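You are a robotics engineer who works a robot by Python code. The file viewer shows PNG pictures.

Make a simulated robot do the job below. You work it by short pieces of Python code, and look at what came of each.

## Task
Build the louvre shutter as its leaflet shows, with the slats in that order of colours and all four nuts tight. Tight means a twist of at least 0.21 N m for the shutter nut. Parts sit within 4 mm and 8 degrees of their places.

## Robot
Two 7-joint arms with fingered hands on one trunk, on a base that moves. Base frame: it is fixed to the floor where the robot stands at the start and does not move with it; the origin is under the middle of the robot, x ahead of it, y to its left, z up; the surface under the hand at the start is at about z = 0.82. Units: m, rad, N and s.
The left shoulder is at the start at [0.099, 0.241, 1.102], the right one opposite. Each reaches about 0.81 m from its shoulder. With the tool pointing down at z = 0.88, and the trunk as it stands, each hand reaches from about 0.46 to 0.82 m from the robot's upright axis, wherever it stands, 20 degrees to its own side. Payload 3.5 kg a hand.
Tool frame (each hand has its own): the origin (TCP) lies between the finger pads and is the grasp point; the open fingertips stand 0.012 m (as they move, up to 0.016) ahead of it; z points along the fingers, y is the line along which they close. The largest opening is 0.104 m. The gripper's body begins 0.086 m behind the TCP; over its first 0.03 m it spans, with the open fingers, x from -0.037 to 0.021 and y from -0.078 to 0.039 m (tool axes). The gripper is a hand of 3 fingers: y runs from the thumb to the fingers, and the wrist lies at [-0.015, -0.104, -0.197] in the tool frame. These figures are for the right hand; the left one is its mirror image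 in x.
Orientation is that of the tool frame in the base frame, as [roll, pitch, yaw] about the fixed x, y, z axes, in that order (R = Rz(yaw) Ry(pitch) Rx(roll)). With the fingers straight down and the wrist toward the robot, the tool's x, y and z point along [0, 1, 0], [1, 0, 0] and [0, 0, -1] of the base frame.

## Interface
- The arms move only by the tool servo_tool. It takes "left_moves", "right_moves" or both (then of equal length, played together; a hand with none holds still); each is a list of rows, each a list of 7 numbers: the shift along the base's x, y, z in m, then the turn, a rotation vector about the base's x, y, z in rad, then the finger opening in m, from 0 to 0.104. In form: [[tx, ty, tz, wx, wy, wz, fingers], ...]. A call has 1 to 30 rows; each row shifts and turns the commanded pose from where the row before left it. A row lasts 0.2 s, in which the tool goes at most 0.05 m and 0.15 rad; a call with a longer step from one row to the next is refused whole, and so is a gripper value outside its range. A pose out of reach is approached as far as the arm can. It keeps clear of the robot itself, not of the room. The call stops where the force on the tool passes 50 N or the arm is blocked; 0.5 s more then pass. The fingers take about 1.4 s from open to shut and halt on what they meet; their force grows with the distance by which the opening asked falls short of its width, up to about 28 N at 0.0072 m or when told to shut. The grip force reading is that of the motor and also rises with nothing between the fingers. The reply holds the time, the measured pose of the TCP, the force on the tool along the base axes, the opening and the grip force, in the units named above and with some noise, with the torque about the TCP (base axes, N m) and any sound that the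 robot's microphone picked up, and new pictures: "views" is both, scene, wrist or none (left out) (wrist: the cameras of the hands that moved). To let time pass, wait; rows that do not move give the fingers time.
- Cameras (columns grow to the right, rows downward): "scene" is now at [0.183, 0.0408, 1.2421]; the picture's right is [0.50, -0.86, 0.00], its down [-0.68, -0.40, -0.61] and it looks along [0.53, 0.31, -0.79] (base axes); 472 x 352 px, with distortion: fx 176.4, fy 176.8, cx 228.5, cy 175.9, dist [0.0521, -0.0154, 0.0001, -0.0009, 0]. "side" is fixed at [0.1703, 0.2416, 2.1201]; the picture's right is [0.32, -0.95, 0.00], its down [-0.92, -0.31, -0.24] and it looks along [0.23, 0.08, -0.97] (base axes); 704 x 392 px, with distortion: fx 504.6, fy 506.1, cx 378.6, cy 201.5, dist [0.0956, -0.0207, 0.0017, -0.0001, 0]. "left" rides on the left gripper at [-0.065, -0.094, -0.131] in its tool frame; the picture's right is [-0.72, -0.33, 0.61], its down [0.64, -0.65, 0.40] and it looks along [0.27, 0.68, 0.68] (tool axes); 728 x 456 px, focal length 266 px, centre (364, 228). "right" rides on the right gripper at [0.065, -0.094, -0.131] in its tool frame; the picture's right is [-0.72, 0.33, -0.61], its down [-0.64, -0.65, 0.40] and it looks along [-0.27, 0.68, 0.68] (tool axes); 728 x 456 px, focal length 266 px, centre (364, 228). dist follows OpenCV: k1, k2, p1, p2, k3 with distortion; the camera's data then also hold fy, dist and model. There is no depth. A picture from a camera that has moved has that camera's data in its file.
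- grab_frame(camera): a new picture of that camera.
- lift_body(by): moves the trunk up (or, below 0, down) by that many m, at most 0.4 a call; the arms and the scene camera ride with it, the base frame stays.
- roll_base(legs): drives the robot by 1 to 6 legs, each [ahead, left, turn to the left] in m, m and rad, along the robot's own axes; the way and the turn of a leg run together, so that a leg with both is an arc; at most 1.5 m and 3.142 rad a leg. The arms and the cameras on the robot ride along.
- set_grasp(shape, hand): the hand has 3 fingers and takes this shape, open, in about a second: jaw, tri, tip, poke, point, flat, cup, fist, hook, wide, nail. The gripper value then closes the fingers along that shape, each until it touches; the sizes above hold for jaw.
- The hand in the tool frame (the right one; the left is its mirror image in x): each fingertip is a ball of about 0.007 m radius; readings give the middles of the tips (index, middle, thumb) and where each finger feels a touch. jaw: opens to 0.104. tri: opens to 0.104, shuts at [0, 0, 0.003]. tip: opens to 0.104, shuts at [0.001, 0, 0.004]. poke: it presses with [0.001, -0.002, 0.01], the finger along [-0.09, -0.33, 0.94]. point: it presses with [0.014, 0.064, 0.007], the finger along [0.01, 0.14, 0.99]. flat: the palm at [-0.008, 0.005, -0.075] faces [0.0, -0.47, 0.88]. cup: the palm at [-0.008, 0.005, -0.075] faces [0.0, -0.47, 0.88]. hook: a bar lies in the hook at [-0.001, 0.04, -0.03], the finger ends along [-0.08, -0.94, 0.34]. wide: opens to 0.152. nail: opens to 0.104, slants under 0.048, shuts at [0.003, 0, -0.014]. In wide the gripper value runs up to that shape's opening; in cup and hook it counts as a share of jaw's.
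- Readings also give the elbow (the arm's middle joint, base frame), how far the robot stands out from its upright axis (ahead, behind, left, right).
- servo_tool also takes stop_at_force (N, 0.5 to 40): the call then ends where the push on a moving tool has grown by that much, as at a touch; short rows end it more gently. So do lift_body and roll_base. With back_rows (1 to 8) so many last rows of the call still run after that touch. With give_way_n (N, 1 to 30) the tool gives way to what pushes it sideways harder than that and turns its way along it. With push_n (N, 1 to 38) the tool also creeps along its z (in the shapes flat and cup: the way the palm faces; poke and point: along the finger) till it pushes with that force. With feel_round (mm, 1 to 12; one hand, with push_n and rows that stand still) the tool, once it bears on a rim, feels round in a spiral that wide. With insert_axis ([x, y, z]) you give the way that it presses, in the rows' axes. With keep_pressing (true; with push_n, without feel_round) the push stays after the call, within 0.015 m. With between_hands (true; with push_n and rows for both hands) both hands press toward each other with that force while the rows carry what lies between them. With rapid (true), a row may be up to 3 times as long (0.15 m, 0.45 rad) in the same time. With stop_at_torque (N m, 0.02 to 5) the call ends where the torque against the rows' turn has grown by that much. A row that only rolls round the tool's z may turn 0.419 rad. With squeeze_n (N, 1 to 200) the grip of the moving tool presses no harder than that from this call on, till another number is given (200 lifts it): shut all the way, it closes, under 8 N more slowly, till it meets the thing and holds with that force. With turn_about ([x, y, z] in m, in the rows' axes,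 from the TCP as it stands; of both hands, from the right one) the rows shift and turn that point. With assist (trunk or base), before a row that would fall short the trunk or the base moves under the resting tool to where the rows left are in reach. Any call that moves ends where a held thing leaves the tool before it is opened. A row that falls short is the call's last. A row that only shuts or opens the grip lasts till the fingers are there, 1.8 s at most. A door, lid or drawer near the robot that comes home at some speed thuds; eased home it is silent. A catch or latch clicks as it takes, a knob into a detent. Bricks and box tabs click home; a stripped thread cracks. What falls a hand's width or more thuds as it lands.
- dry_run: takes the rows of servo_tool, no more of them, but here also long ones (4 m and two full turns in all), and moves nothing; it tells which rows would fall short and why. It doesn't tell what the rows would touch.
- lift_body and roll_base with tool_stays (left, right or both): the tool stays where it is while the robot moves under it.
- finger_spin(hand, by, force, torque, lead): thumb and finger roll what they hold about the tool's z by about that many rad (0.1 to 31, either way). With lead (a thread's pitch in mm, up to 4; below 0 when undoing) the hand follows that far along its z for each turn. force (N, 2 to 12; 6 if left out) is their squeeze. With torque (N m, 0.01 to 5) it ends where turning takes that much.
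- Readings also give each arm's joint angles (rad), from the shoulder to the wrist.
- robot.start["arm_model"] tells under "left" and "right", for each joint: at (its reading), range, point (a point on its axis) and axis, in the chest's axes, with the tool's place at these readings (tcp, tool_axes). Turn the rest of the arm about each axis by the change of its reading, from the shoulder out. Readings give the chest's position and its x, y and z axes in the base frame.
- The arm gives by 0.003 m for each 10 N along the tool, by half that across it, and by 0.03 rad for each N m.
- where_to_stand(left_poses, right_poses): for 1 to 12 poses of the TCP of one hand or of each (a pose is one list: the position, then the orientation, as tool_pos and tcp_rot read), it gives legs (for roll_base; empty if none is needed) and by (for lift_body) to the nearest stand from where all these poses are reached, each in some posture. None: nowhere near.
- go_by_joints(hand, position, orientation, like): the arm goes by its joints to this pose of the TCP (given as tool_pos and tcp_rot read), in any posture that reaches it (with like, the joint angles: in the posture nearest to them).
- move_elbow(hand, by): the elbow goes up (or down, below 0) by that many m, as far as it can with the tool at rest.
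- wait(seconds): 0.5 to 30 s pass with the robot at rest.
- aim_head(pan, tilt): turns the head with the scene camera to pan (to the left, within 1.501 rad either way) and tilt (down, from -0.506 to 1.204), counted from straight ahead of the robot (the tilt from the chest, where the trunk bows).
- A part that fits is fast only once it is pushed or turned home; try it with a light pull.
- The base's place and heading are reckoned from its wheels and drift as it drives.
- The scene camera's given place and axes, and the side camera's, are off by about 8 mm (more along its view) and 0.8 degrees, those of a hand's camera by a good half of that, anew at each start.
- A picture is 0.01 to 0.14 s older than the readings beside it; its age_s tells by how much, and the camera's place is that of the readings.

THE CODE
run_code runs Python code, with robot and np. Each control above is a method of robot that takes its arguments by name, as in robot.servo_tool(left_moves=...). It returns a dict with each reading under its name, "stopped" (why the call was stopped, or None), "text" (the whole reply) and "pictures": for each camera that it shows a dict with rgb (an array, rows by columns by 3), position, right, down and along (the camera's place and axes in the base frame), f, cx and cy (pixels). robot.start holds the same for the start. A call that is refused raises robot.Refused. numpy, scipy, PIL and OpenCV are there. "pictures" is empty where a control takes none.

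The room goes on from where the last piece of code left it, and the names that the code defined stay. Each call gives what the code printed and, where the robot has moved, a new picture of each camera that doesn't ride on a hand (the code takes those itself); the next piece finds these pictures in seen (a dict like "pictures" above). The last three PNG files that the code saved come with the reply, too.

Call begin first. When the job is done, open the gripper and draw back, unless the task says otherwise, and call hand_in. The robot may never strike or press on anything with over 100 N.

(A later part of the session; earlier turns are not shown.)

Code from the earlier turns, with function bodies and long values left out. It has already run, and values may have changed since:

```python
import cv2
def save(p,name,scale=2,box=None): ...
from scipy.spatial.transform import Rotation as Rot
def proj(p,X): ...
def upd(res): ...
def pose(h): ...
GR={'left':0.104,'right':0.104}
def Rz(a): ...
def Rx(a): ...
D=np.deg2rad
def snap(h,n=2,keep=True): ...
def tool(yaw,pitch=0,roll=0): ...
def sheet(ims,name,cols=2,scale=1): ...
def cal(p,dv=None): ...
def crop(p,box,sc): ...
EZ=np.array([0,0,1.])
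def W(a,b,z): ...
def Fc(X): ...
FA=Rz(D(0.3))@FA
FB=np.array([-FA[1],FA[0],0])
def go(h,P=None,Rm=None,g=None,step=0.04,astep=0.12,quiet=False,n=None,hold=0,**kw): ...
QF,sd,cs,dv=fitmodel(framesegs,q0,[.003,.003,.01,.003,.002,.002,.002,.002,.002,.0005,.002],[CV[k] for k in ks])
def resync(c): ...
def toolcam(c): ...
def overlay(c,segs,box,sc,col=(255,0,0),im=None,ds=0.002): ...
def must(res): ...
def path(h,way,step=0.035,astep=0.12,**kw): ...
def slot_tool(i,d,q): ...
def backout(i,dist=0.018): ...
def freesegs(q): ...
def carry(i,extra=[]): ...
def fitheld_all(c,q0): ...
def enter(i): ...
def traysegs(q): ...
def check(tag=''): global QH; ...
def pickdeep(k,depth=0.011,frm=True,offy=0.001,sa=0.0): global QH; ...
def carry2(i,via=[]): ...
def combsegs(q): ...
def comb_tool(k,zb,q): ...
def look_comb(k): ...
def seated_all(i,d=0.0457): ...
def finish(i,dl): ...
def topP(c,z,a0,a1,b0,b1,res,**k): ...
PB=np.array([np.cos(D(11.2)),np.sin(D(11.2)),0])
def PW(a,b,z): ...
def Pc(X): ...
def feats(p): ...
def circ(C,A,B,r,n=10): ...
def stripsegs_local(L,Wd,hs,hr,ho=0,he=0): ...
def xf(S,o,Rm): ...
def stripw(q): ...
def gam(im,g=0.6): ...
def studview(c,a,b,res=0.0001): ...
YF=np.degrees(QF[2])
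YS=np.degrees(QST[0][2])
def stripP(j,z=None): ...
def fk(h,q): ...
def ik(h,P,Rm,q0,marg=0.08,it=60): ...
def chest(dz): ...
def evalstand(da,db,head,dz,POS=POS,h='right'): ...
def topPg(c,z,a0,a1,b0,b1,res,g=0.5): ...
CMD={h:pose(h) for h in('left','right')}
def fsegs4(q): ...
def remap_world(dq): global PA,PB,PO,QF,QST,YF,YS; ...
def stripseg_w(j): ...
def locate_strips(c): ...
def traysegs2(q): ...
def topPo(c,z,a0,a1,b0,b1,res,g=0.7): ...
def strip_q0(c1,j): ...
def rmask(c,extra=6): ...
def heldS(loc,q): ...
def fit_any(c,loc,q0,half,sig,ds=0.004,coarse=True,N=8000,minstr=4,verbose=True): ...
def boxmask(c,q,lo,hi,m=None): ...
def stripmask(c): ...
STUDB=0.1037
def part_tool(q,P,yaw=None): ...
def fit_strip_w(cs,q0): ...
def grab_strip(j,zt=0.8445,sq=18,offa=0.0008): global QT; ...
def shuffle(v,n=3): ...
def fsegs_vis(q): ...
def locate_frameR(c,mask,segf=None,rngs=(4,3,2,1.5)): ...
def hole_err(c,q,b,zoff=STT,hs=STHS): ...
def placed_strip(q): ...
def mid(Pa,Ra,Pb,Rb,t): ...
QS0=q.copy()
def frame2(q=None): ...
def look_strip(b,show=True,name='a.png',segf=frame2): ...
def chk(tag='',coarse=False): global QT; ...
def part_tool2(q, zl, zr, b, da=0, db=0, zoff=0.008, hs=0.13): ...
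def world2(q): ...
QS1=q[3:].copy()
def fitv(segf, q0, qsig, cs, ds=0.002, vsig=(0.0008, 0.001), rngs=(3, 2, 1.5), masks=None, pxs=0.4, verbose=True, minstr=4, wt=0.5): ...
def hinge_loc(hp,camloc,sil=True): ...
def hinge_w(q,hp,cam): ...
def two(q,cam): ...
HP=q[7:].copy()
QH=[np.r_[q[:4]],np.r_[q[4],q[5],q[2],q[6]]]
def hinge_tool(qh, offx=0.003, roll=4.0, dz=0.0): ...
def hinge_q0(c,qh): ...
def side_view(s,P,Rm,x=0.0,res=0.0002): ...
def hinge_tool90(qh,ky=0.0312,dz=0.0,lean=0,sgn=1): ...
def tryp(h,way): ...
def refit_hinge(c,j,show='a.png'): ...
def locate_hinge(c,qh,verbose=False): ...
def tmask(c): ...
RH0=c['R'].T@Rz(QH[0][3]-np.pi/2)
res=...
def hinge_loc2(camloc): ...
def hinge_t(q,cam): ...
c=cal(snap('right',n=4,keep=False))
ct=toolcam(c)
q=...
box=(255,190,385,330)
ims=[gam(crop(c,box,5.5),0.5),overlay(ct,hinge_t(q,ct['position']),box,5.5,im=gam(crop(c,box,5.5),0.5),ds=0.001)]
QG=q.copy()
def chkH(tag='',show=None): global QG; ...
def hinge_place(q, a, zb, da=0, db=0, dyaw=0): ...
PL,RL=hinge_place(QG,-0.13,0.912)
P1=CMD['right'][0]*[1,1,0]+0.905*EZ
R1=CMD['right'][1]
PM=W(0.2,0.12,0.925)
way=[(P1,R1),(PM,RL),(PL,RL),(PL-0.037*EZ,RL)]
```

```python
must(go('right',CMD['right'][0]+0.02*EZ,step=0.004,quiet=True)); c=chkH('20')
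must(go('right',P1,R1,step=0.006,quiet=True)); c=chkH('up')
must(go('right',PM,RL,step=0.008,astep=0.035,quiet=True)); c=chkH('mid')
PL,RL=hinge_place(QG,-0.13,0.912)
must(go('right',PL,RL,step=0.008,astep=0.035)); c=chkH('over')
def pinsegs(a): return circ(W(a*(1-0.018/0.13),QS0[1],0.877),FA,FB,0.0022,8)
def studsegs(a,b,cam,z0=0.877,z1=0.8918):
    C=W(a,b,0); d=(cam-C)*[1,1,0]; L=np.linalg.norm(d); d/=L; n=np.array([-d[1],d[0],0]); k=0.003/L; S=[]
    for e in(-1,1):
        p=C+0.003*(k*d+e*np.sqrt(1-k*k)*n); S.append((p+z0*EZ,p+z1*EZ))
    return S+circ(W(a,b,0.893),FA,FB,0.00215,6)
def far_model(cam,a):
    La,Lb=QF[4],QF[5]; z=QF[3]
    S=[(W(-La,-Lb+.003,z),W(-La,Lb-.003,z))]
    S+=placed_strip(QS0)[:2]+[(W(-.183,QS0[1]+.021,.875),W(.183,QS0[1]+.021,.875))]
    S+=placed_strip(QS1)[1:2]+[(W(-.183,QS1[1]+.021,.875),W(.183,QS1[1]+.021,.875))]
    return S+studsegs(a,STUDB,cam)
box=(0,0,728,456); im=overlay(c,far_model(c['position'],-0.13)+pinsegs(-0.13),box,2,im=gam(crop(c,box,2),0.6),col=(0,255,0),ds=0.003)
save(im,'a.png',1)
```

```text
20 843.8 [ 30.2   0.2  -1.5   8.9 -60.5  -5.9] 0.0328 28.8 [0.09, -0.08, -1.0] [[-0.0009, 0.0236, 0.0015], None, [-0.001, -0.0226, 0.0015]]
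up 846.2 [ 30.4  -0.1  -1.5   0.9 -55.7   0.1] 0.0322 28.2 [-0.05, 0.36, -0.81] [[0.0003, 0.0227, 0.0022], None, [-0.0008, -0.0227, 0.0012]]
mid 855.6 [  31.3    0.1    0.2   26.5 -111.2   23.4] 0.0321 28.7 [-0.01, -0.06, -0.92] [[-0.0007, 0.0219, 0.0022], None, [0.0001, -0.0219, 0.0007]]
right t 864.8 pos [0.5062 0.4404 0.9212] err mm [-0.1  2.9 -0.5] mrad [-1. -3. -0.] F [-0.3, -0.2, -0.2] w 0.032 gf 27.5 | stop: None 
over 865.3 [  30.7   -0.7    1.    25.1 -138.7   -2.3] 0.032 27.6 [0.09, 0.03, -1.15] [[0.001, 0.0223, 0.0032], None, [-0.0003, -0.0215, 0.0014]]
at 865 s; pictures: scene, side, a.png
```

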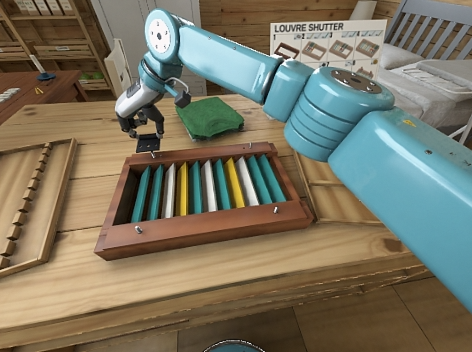

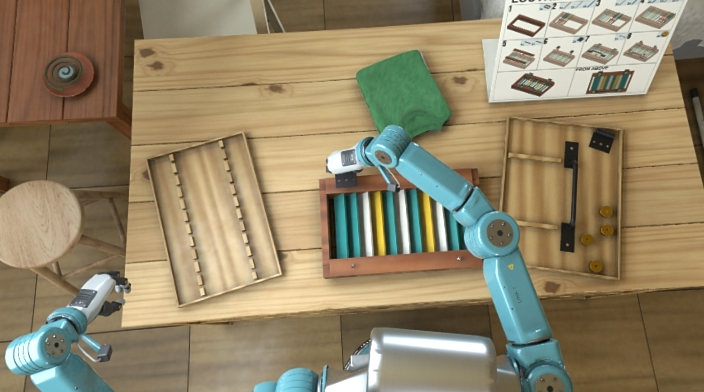

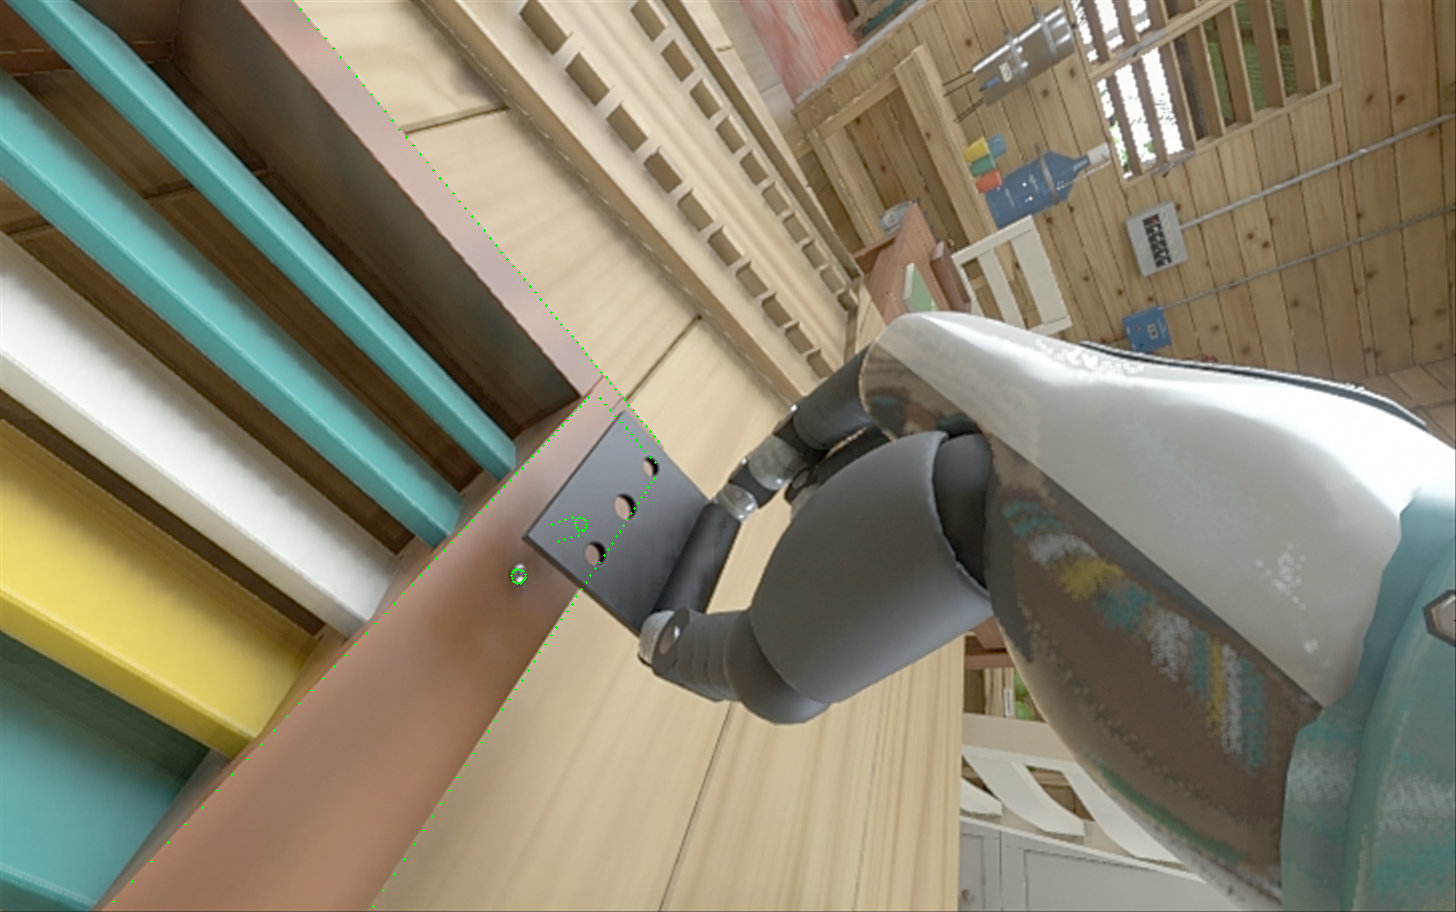

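```python
def hingemask(c):
    m=tmask(c); o=np.array(QG[:3]); Rm=Rot.from_rotvec(QG[3:6]).as_matrix()@RH0
    X=np.array([o+Rm@np.array([x,y,z]) for x in(-.029,.029) for y,z in((-.02,.001),(-.02,-.005),(.038,-.005),(.038,.012),(.024,.012))])
    cv2.fillConvexPoly(m,cv2.convexHull(proj(toolcam(c),X).astype(np.int32)),0); return m
def hinge_state(c,a):
    o=c['tcp']+c['R']@QG[:3]; Rw=c['R']@Rot.from_rotvec(QG[3:6]).as_matrix()@RH0
    B=o-HP[10]*Rw[:,2]; e=(Fc(B)-[a,STUDB,0.893])*1000
    w=Rot.from_matrix(Rz(D(YF)-np.pi/2).T@Rw).as_rotvec()
    return e,w
def look_hinge(a,name='a.png'):
    c=chkH()
    q,sd,cs,dv=fitv(lambda q,cam:far_model(cam,a)+pinsegs(a),[0],[1],[c],ds=0.003,vsig=(0.001,0.0012),rngs=(4,3,2,1.5),masks=[hingemask(c)],verbose=False)
    c2=cs[0]; print('dv',(dv[0]*1000).round(1),'resync',resync(c2)); e,w=hinge_state(c2,a); print('hole',e.round(1),'rot deg',np.degrees(w).round(1))
    if name:
        box=(200,160,420,380); im=gam(crop(c2,box,4),0.55)
        im=overlay(c2,far_model(c2['position'],a)+pinsegs(a),box,4,im=im,col=(0,255,0),ds=0.002)
        ct=toolcam(c); save(overlay(ct,hinge_t(QG,ct['position']),box,4,im=im,ds=0.0015),name,1)
    return c2,e,w
c2,e,w=look_hinge(-0.13,'b.png')
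def hinge_place(q,a,zb,da=0,db=0,dyaw=0,droop=0):
    Rh=Rot.from_rotvec(q[3:6]).as_matrix()@RH0; Rw=Rz(D(YF)-np.pi/2+dyaw)@Rx(D(droop)); Rm=Rw@Rh.T
    return W(a+da,STUDB+db,zb)+HP[10]*Rw[:,2]-Rm@np.array(q[:3]),Rm
for dr in(0,2,4,6):
    PL,RL=hinge_place(QG,-0.13,0.897,droop=dr); print(dr,np.degrees(np.arccos(-RL[2,2])),tryp('right',[(PL,RL),(PL-0.024*EZ,RL)]))
```

```text
865.8 [  30.7   -0.5    1.3   23.3 -143.3   -4.1] 0.032 28.1 [-0.16, 0.03, -1.55] [[0.0, 0.0217, 0.0029], None, [-0.0004, -0.022, 0.0011]]
dv [ 0.6 -1.1  1.  -0.4 -0.3 -0. ] resync (array([-1.2,  1.4, -0.7]), array([-0.6, -4.9,  0.7]))
hole [-1.2  0.4 17.2] rot deg [ 2.1 -0.3  1.6]
0 10.056563184034744 (True, '')
2 12.044251779391187 (True, '')
4 14.035395422640812 (True, '')
6 16.028706328620906 (True, '')
at 866 s; pictures: scene, side, b.png
```

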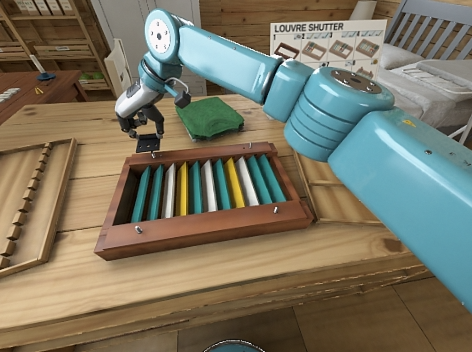

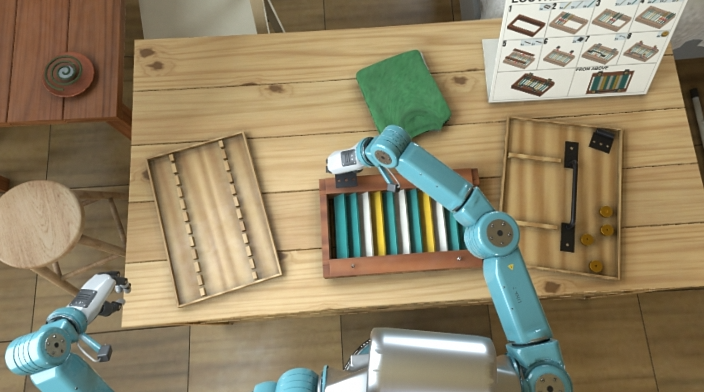

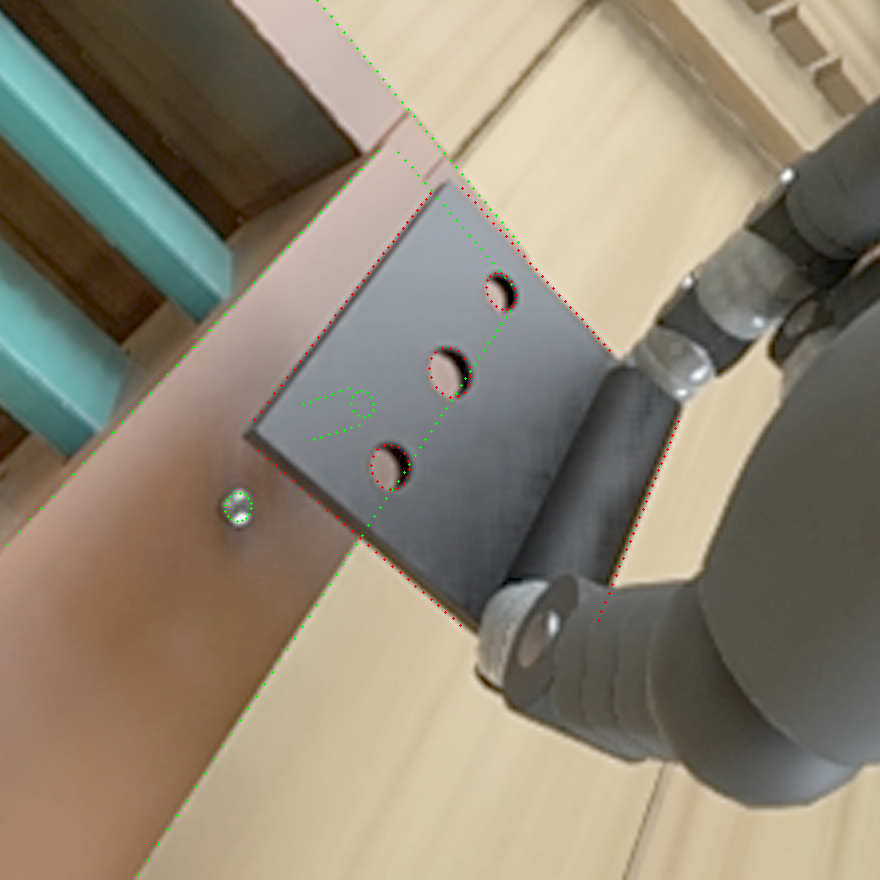

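```python
PL,RL=hinge_place(QG,-0.13,0.8955,droop=1)
res=go('right',PL,RL,step=0.003,astep=0.01,stop_at_force=2.5)
c2,e,w=look_hinge(-0.13)
```

```text
right t 867.3 pos [0.5064 0.4371 0.9062] err mm [0.7 0.1 0.4] mrad [-5.  4.  3.] F [0.8, 1.2, -1.4] w 0.032 gf 28.0 | stop: None 
 867.8 [  30.6   -0.4    1.6   26.1 -147.2   -6.1] 0.032 27.6 [-0.17, -0.01, -0.64] [[0.0003, 0.0226, 0.0031], None, [0.0006, -0.0221, 0.0007]]
dv [ 0.8 -0.3  0.5 -0.2  0.1 -0.1] resync (array([ 0.8, -0.1,  0.9]), array([-3.9,  4.4,  1.5]))
hole [0.3 0.8 3.3] rot deg [ 0.9 -0.3  0.2]
at 868 s; pictures: scene, side, a.png
```

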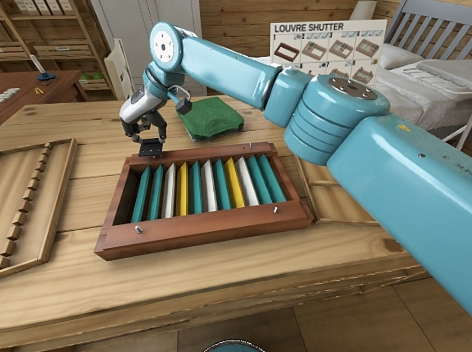

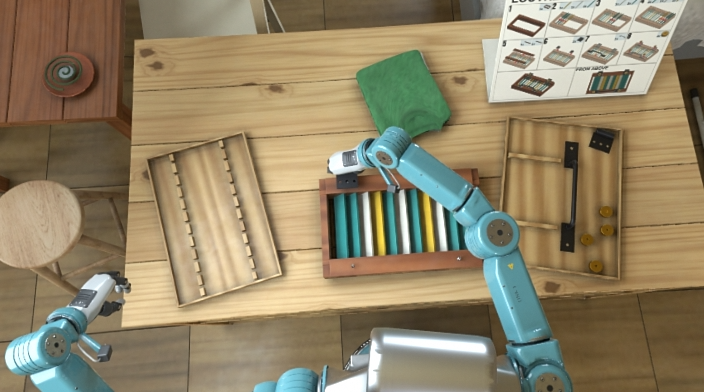

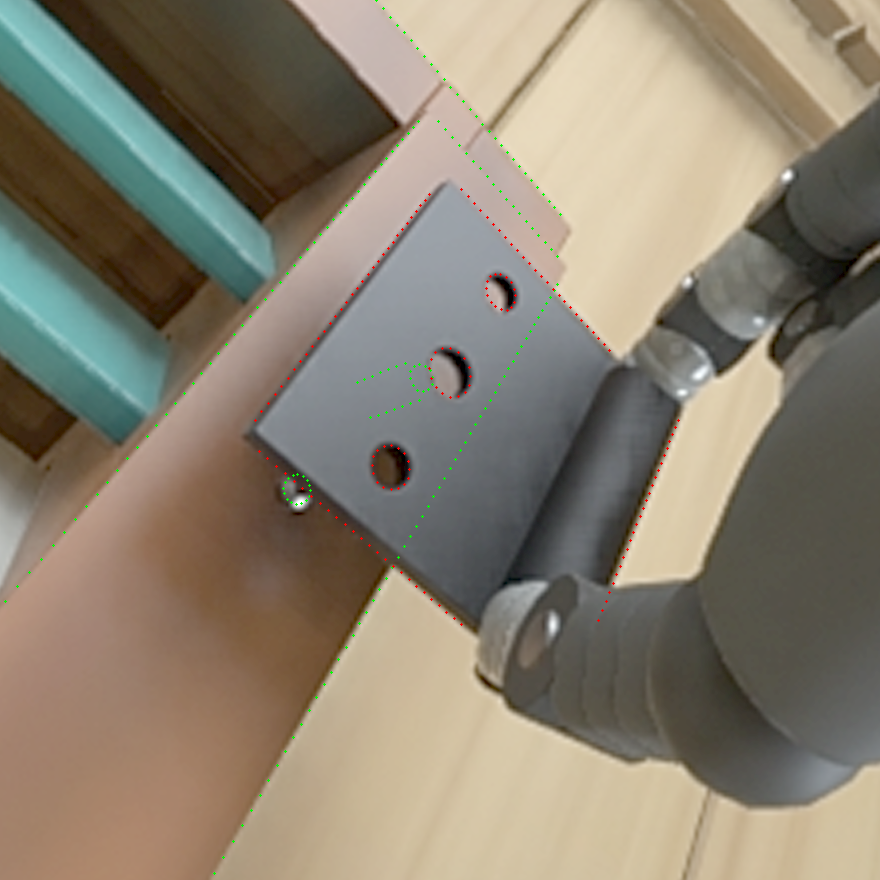

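```python
PL,RL=hinge_place(QG,-0.13,0.8885,droop=1)
res=go('right',PL,RL,step=0.001,astep=0.01,stop_at_force=2)
c2,e,w=look_hinge(-0.13)
```

```text
right t 869.8 pos [0.5058 0.437  0.8986] err mm [ 0.1  0.3 -0.3] mrad [1. 2. 1.] F [0.3, -1.6, -1.2] w 0.0325 gf 28.0 | stop: stopped in row 8 (right hand): the force on the tool changed by as much as was asked; the commanded pose now lies on the row's line, as far along as the tool got 
 870.3 [  30.2   -0.6    2.5   18.8 -155.8    0.2] 0.0325 28.5 [1.08, -2.24, -0.97] [[-0.001, 0.0208, 0.0031], None, [0.0002, -0.023, 0.0011]]
dv [ 1.5 -0.5  1.5 -0.4 -0.3  0.4] resync (array([-0.4, -0.5,  2.7]), array([ 0.3, -2.4,  2.4]))
hole [ 0.4  0.2 -3. ] rot deg [ 1.5  0.6 -0. ]
at 870 s; pictures: scene, side, a.png
```

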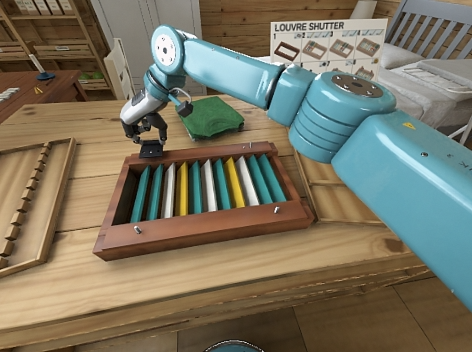

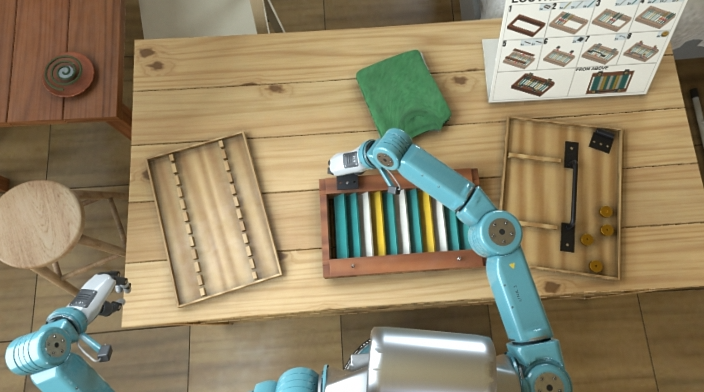

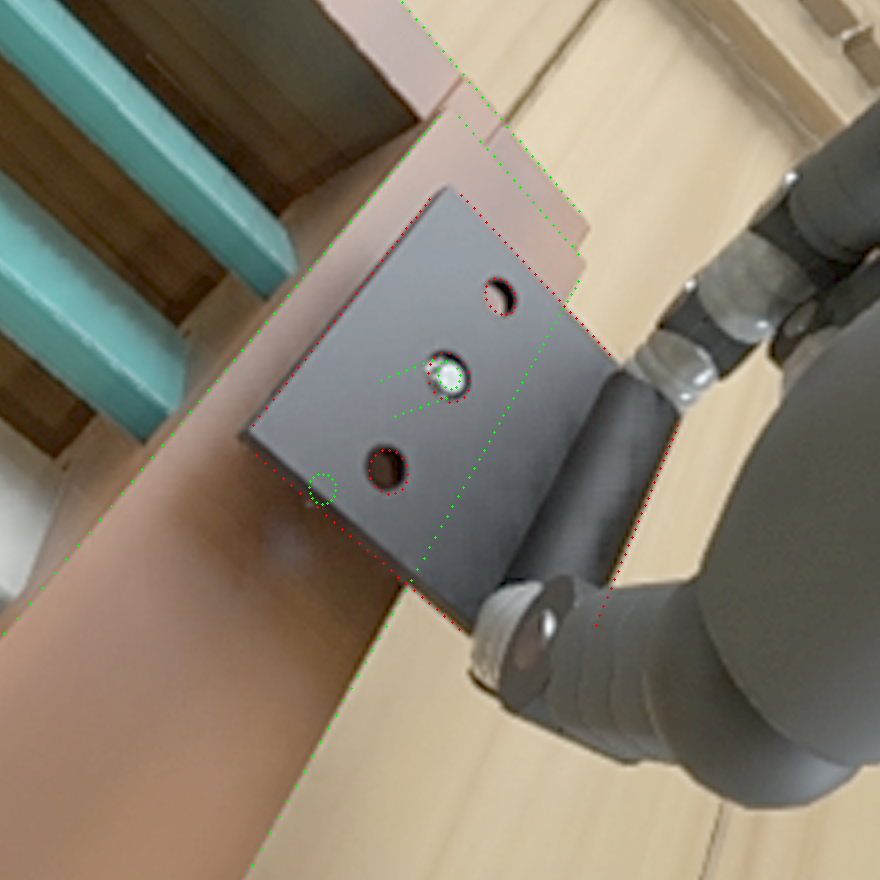

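```python
PL,RL=hinge_place(QG,-0.13,0.8805,droop=0.5,da=0.0014)
res=go('right',PL,RL,step=0.001,astep=0.01,stop_at_force=4)
c2,e,w=look_hinge(-0.13)
```

```text
right t 872.9 pos [0.5051 0.437  0.8912] err mm [-0.6  1.4 -0. ] mrad [ 5.  4. -1.] F [0.8, 0.0, -1.0] w 0.0325 gf 28.6 | stop: None 
 873.4 [  30.6   -0.3    3.8   71.7 -225.8  -12.4] 0.0325 27.9 [0.29, 0.27, -1.16] [[0.0002, 0.0211, 0.0029], None, [-0.0004, -0.0221, 0.0007]]
dv [ 0.6 -0.6  0.2 -0.3 -0.   0.2] resync (array([-0.9,  0.2, -0.2]), array([ 4.4,  3.3, -1. ]))
hole [  0.6  -0.8 -14. ] rot deg [ 4.4 -2.8 -0.1]
at 873 s; pictures: scene, side, a.png
```

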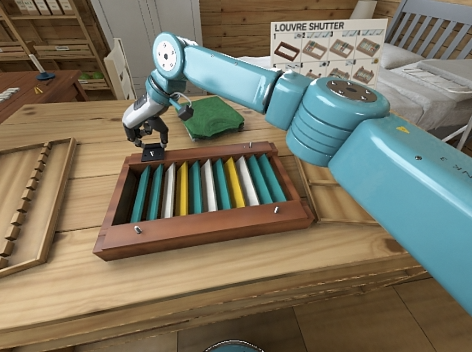

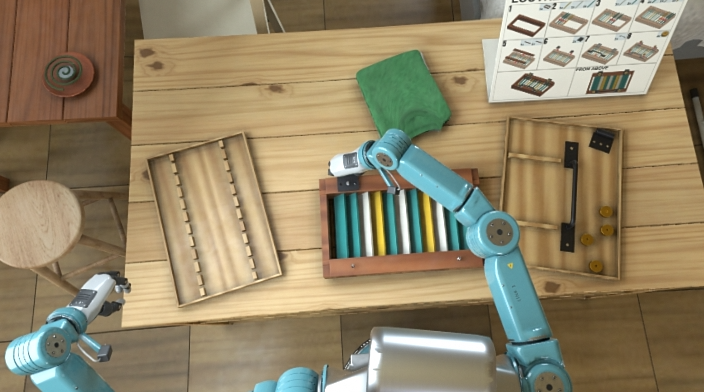

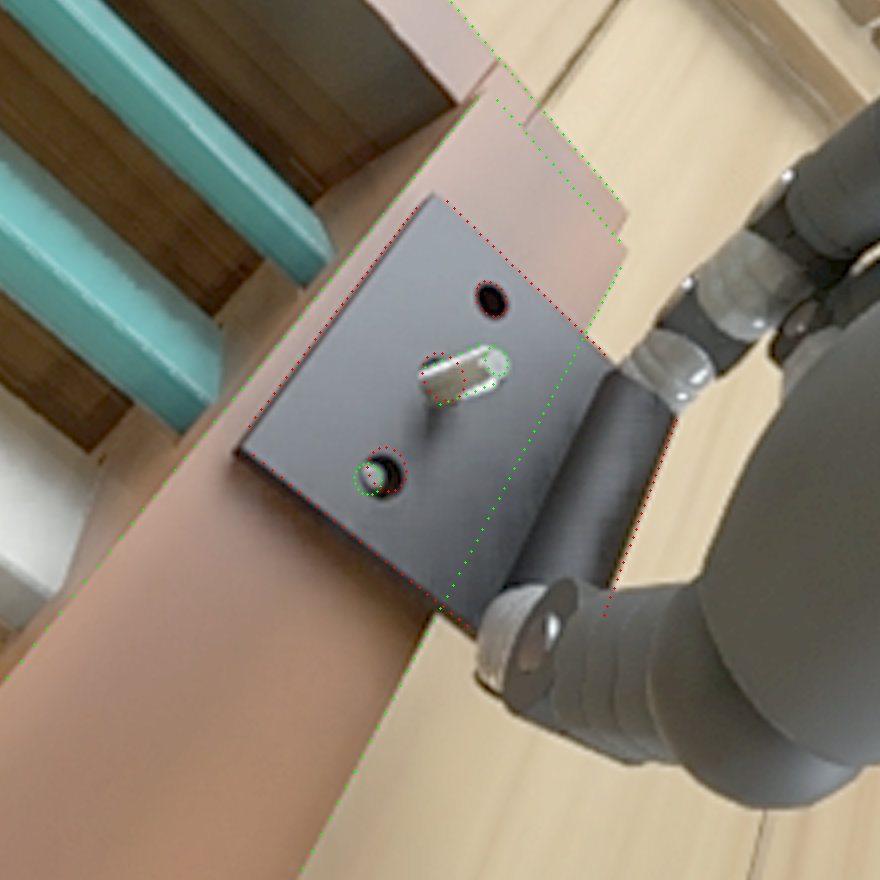

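```python
res=go('right',CMD['right'][0]-0.0065*EZ+0.0003*FB,step=0.001,stop_at_force=3)
c2,e,w=look_hinge(-0.13)
```

```text
right t 875.6 pos [0.5039 0.4362 0.8855] err mm [-1.2  0.3  1. ] mrad [1. 1. 0.] F [0.4, 0.2, 0.1] w 0.0325 gf 28.0 | stop: stopped in row 7 (right hand): the force on the tool changed by as much as was asked; the commanded pose now lies on the row's line, as far along as the tool got 
 876.1 [  32.4   -0.3    3.5   54.6 -172.1  -65.1] 0.0338 28.1 [2.36, 2.91, 1.42] [[0.0038, 0.0225, 0.0043], None, [0.001, -0.0216, 0.0009]]
dv [ 0.3 -0.7  0.2  0.4 -0.8 -0.4] resync (array([2.4, 1.3, 2.2]), array([ 3.2, -3.9, -8.5]))
hole [ -0.6  -0.7 -17.4] rot deg [ 1.6 -2.4  2.6]
at 876 s; pictures: scene, side, a.png
```

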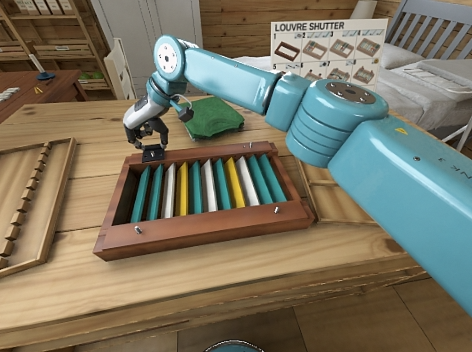

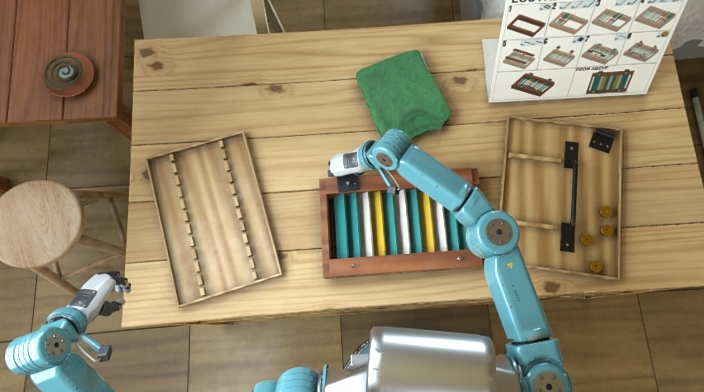

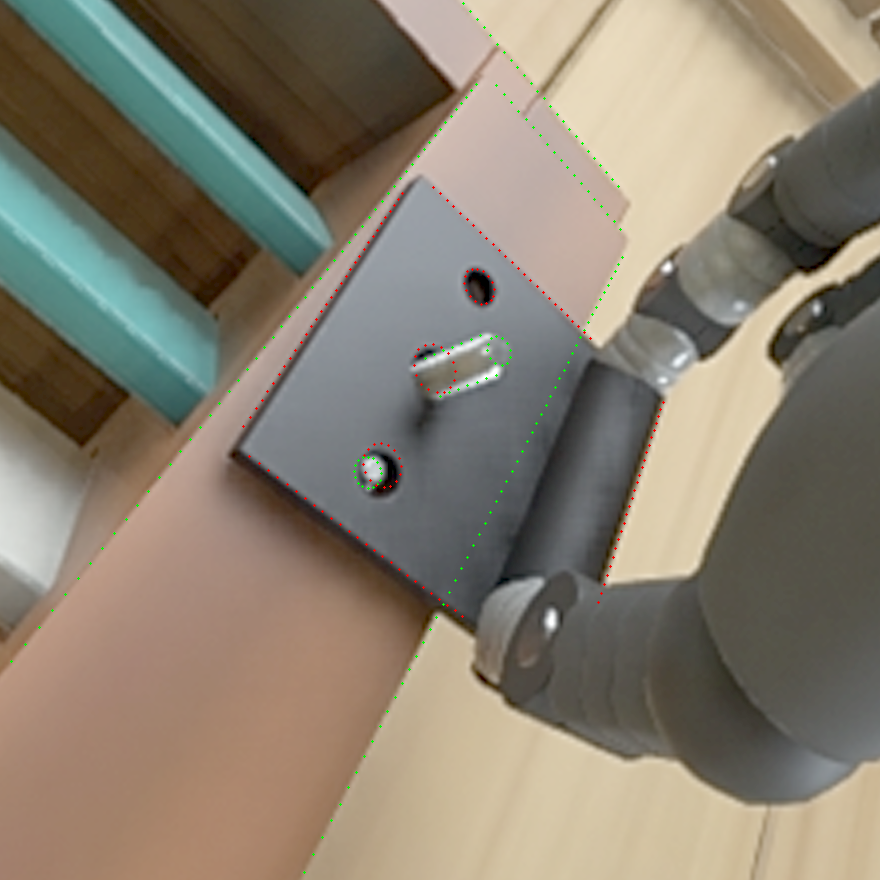

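```python
res=go('right',g=0.054,hold=3)
res=go('right',CMD['right'][0]+0.03*EZ-0.005*FB,step=0.006)
def hinge_w6(q,cam,a):
    o=W(a+q[0],STUDB+q[1],q[2]); Rm=Rz(D(YF)-np.pi/2)@Rot.from_rotvec(q[3:6]).as_matrix()
    return xf(hinge_loc(HP,Rm.T@(cam-o)),o,Rm)
def check_hinge(c,a,name='a.png'):
    q,sd,cs,dv=fitv(lambda q,cam:hinge_w6(q,cam,a)+far_model(cam,a),[0,0,0.878,0,0,0],[.001,.001,.0015,.04,.04,.05],[c],ds=0.002,vsig=(0.001,0.0012),rngs=(4,3,2,1.5),masks=[tmask(c)])
    print((q*1000).round(1),(sd*1000).round(1),(dv*1000).round(1))
    uv=proj(c,W(a,STUDB+0.008,0.878))[0]; box=(uv[0]-75,uv[1]-75,uv[0]+75,uv[1]+75)
    im=gam(crop(c,box,4.5),0.55); sheet([im,overlay(cs[0],hinge_w6(q,c['position'],a),box,4.5,im=im.copy(),ds=0.0015)],name)
    return q
q=check_hinge(cal(snap('right',n=3,keep=False)),-0.13)
```

```text
right t 878.7 pos [0.5071 0.4394 0.8872] err mm [ 0.8  1.9 -0.5] mrad [ 4.  2. -4.] F [0.61, -1.05, -0.29] w 0.0549 gf 0.0 | stop: None 
right t 880.3 pos [0.5011 0.4361 0.9162] err mm [-0.6  0.6 -1.5] mrad [-6. -2.  4.] F [0.4, 0.6, -0.5] w 0.0549 gf 0.1 | stop: None 
n [381] med [0.12]
[ -1.1  -0.4 879.6   8.2 -35.6 -55. ] [ 0.4  0.2  0.6 11.9  8.1  5.3] [[ 0.5 -0.8  0.7  0.2 -0.5 -1. ]]
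at 881 s; pictures: scene, side, a.png
```

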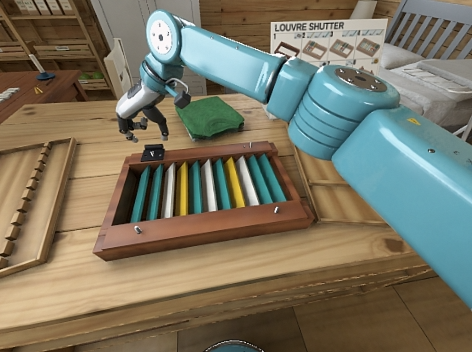

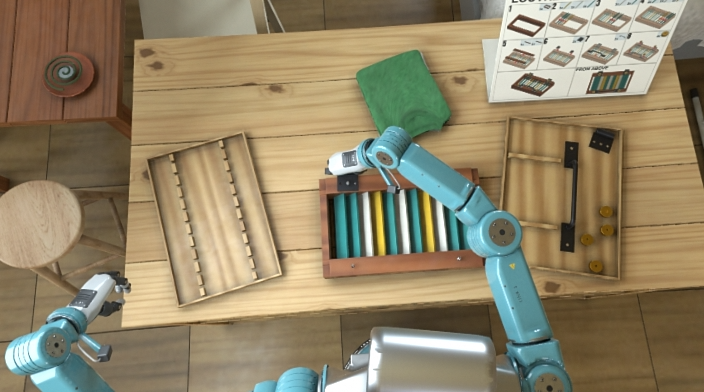

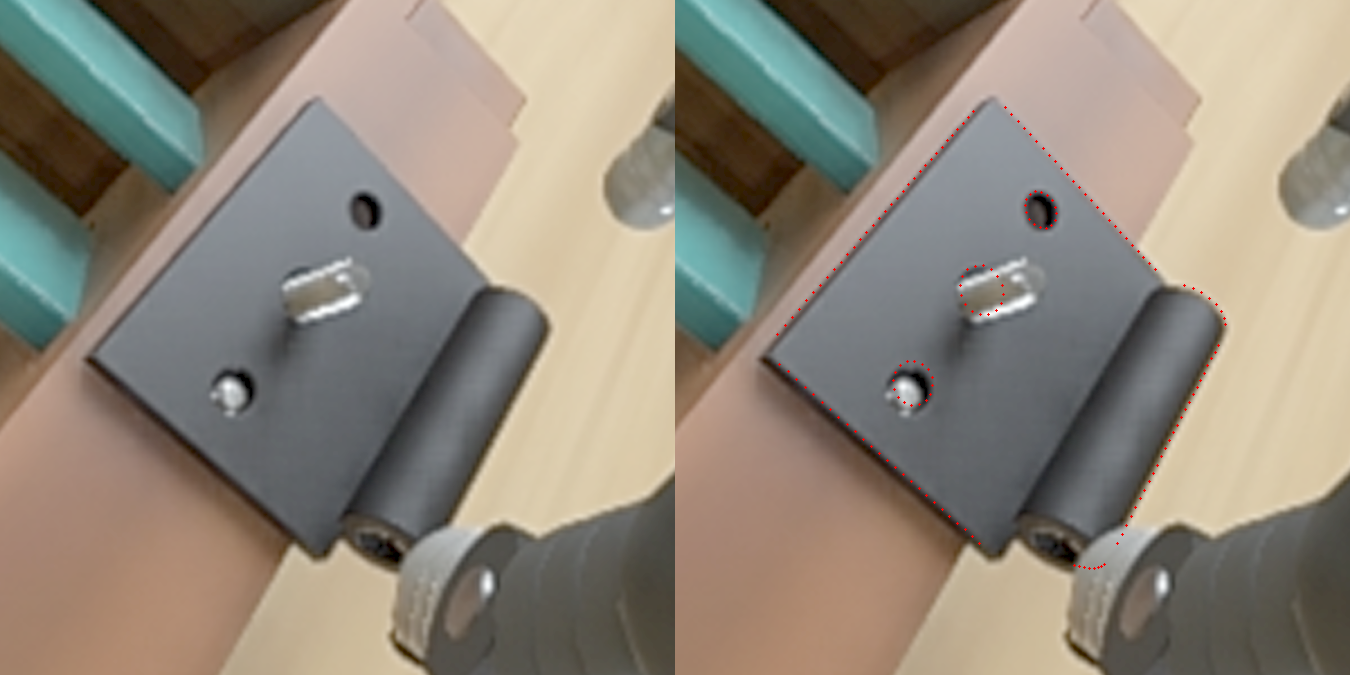

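```python
VH=[cal(snap('right',n=2,keep=False))]
path('right',[(W(-0.10,0.10,0.935),tool(YF+45))],step=0.025); VH.append(cal(snap('right',n=3,keep=False)))
path('right',[(W(-0.07,0.11,0.925),tool(YF-10))],step=0.025); VH.append(cal(snap('right',n=3,keep=False)))
def check_hinge2(VH,a,name='a.png'):
    q,sd,cs,dv=fitv(lambda q,cam:hinge_w6(q,cam,a)+far_model(cam,a),[0,0,0.878,0,0,-0.03],[.001,.001,.0015,.04,.04,.05],VH,ds=0.002,vsig=(0.001,0.0012),rngs=(3,2,1.5),masks=[tmask(c) for c in VH])
    print((q*1000).round(1),(sd*1000).round(1),(dv*1000).round(1)); ims=[]
    for c in cs:
        uv=proj(c,W(a,STUDB+0.008,0.878))[0]; box=(uv[0]-80,uv[1]-80,uv[0]+80,uv[1]+80)
        ims.append(overlay(c,hinge_w6(q,c['position'],a),box,4,im=gam(crop(c,box,4),0.55),ds=0.002))
    sheet(ims,name); return q
QHL=check_hinge2(VH,-0.13)
for lean in(25,30,35,40):
    P,Rm=hinge_tool90(QH[1],lean=lean)
    print(lean,tryp('right',[(W(0.2,0.05,0.95),tool(YF+60)),(PW(0.12,0.1,0.92),Rm),(P+0.035*EZ,Rm),(P,Rm)]))
```

```text
n [368, 400, 431] med [0.14, 0.15, 0.13]
[ -0.8  -0.4 879.4  -1.5  -9.1 -48. ] [0.1 0.1 0.2 6.5 7.3 3.3] [[ 0.5 -0.3  0.4 -0.1 -0.6 -1. ]
 [ 0.  -0.7  0.1  1.  -0.1 -2. ]
 [-0.2 -0.6  0.2  0.8 -0.4 -3.2]]
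25 (False, 'right hand would fall short: row 19, 20, 21, 22, 23, 24, 25, 26, 27, 28 (row 19: the arm is stretched; short by 0.007 m and 0.0 ra')
30 (False, 'right hand would fall short: row 21, 22, 23, 24, 25, 26, 27, 28 (row 21: the arm is stretched; short by 0.017 m and 0.0 rad; the l')
35 (True, '')
40 (True, '')
at 886 s; pictures: scene, side, a.png
```

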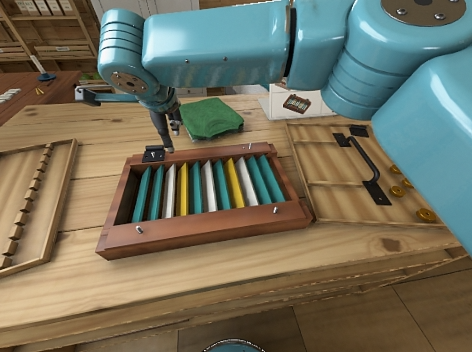

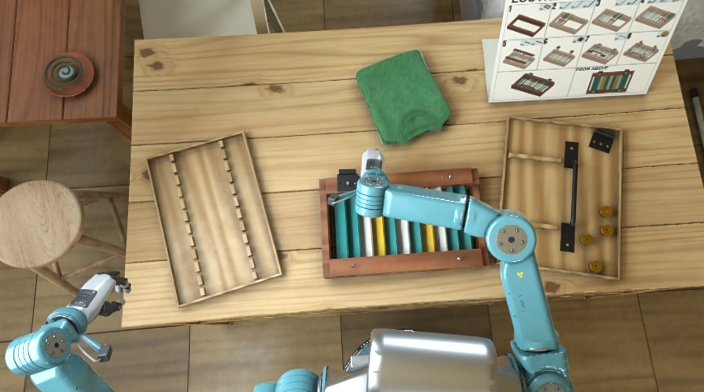

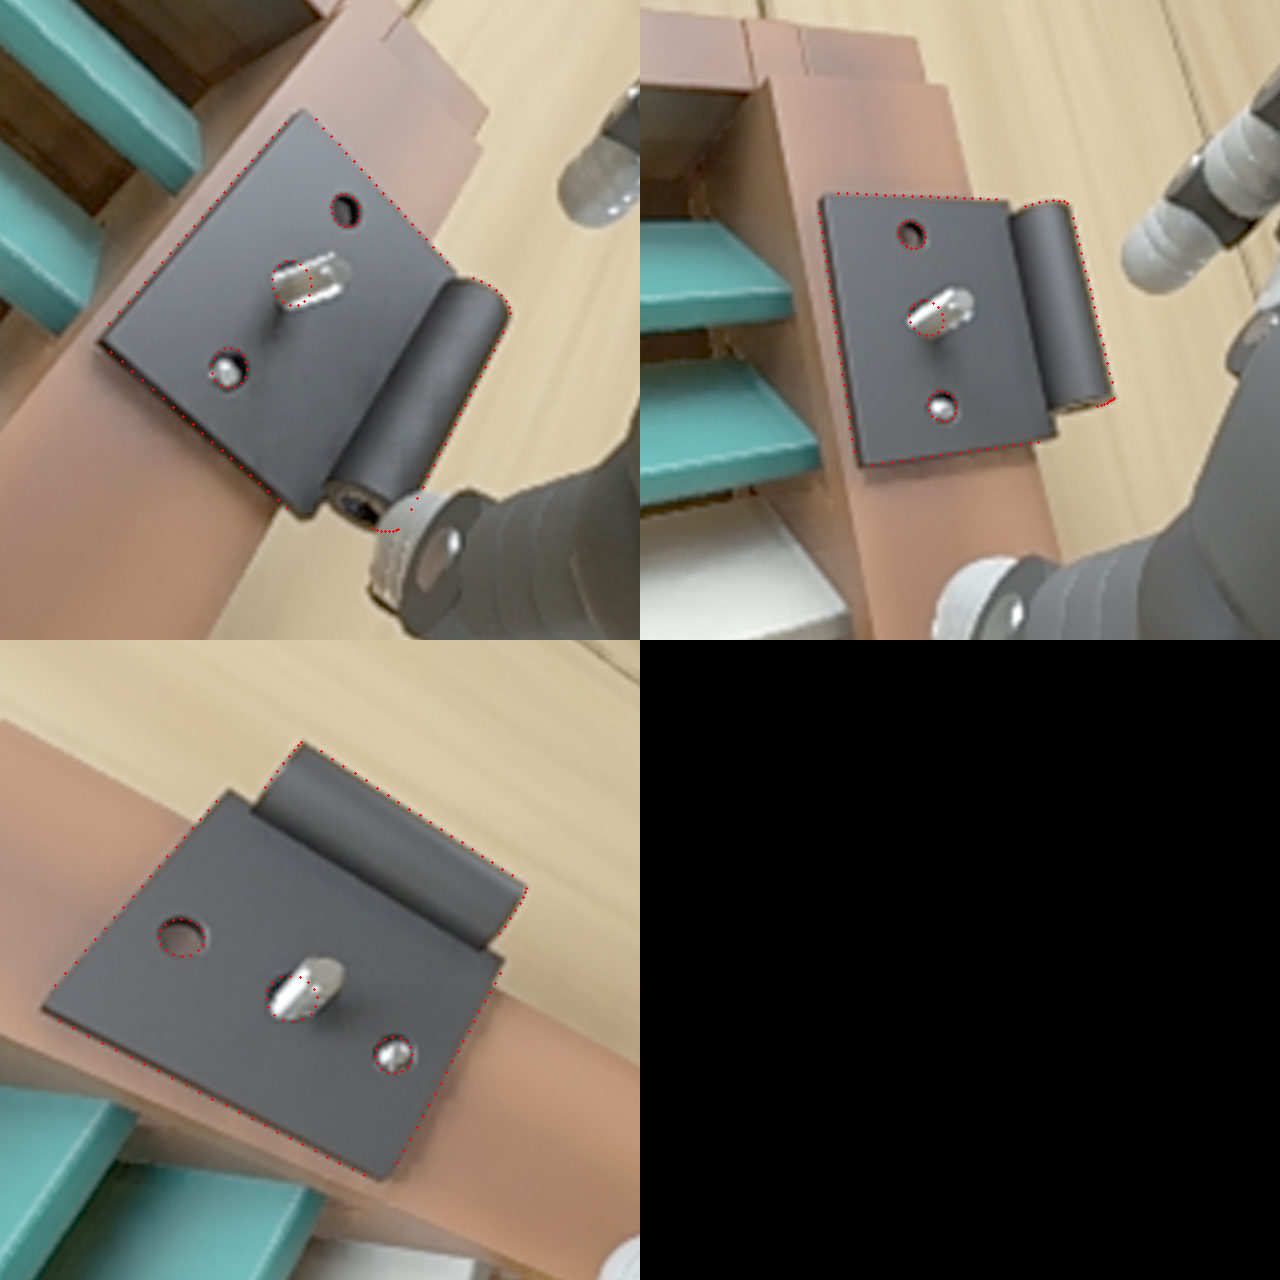

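```python
HP[10]=0.004
Rk=tool(YS+5)
path('right',[(W(0.1,0.10,0.95),tool(YF)),(PW(0.125,0.12,0.92),Rk)],step=0.035)
r=upd(robot.set_grasp(shape='poke',hand='right')); print(r['right_fingertips'],r['right_gripper_width']); GR['right']=r['right_gripper_width']
Pk=QH[1][:3]-Rk@np.array([0.001,-0.002,0.010])
path('right',[(Pk+0.02*EZ,Rk)],step=0.02)
c=cal(snap('right',keep=False)); print(c['state']['right_fingertips'])
q,c2=refit_hinge(c,1)
```

```text
[[0.0021, 0.0056, 0.0049], [-0.0097, -0.0032, -0.0437], [0.0112, 0.0015, -0.038]] 0.0001
[[0.0021, 0.0007, 0.0028], [-0.0088, -0.0045, -0.0474], [0.0067, -0.003, -0.0407]]
n [110] med [0.18]
[132.2475 156.6339 831.0126] -14.463596873739766 [[ 0.0197 -0.0153  0.6997 -0.0327 -0.0316 -0.0003]]
at 894 s; pictures: scene, side, a.png
```

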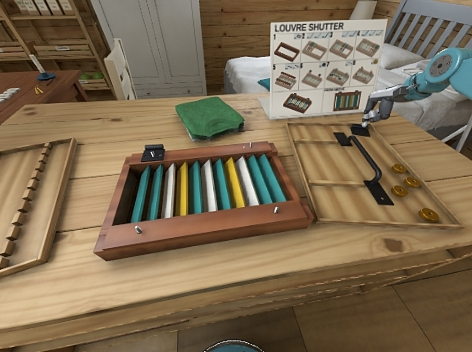

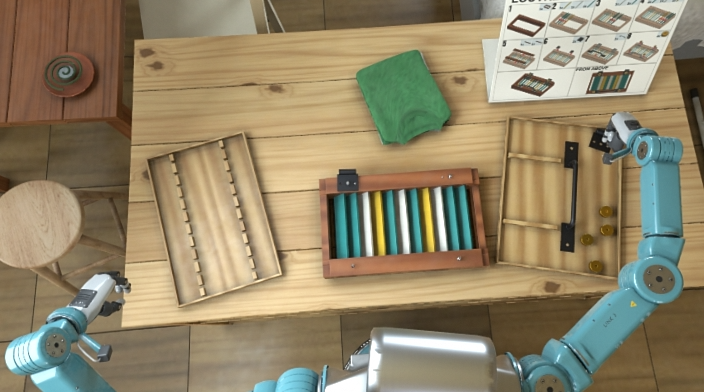

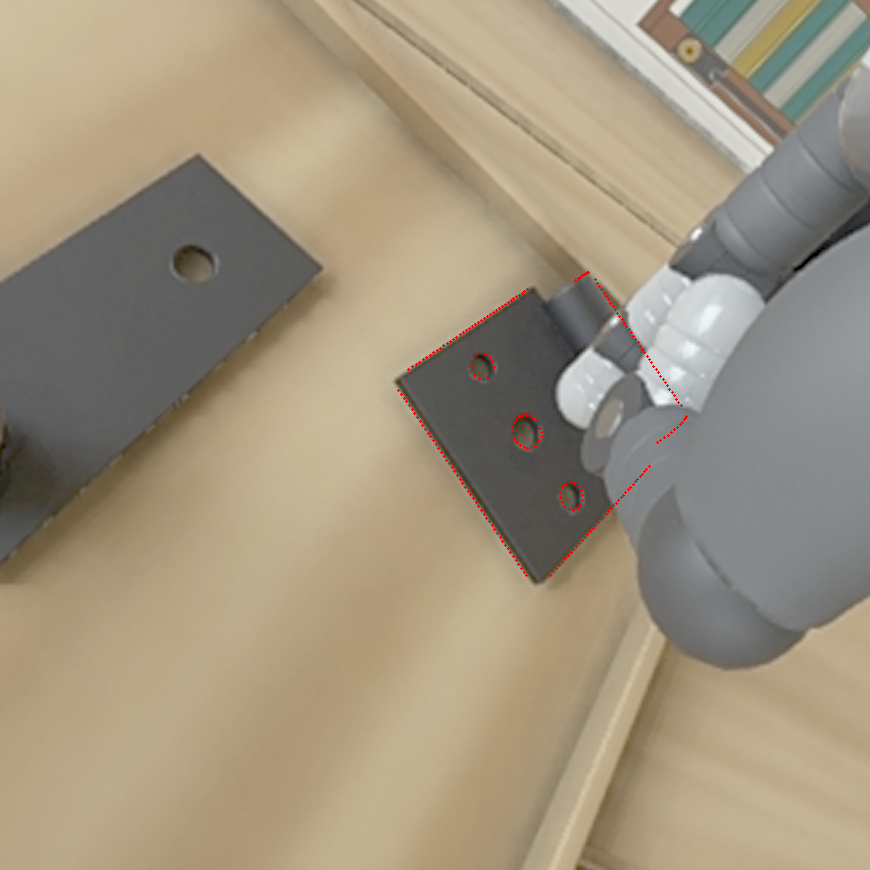

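```python
QH[1]=q; resync(c2)
Pk=QH[1][:3]+0.006*EZ-Rk@np.array([0.0021,0.0007,0.0028])
res=go('right',Pk+0.005*EZ,Rk,step=0.003,stop_at_force=2)
res=go('right',Pk-0.003*EZ,Rk,step=0.001,stop_at_force=2)
r=upd(robot.wait(seconds=0.5)); print(r['right_mean force'],r.get('right_touch'),(pose('right')[0]-Pk)*1000)
res=go('right',CMD['right'][0]-0.025*PB,step=0.003,push_n=2.5)
c=cal(snap('right',keep=False)); print(c['state']['right_mean force'],c['state'].get('right_touch'),Pc(c['tcp']))
box=(150,100,480,440); save(gam(crop(c,box,3),0.55),'a.png',1)
```

```text
right t 895.7 pos [ 0.81  -0.17   0.843] err mm [-0.3 -2.5 -1.8] mrad [-1.  6.  2.] F [0.4, -0.7, -0.4] w 0.0001 gf 0.1 | stop: None 
right t 897.8 pos [ 0.8103 -0.1682  0.8404] err mm [ 0.  -0.7  3.6] mrad [-0.  4. -7.] F [-0.8, 0.2, 0.7] w 0.0001 gf 0.0 | stop: stopped in row 8 (right hand): the force on the tool changed by as much as was asked; the commanded pose now lies on the row's line, as far along as the tool got 
[-0.08, -0.19, 0.48] [[-0.0023, 0.0032, 0.0102], None, None] [ 0.0038 -0.6963  0.5874]
right t 900.5 pos [ 0.7845 -0.1737  0.8408] err mm [-1.3 -0.5  0.4] mrad [ 1. -2.  3.] F [1.2, 0.6, 2.3] w 0.0001 gf 0.0 | stop: None 
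[1.51, 0.29, 2.55] [[-0.0003, 0.0035, 0.0109], None, None] [0.1355 0.1308 0.8409]
at 901 s; pictures: scene, side, a.png
```

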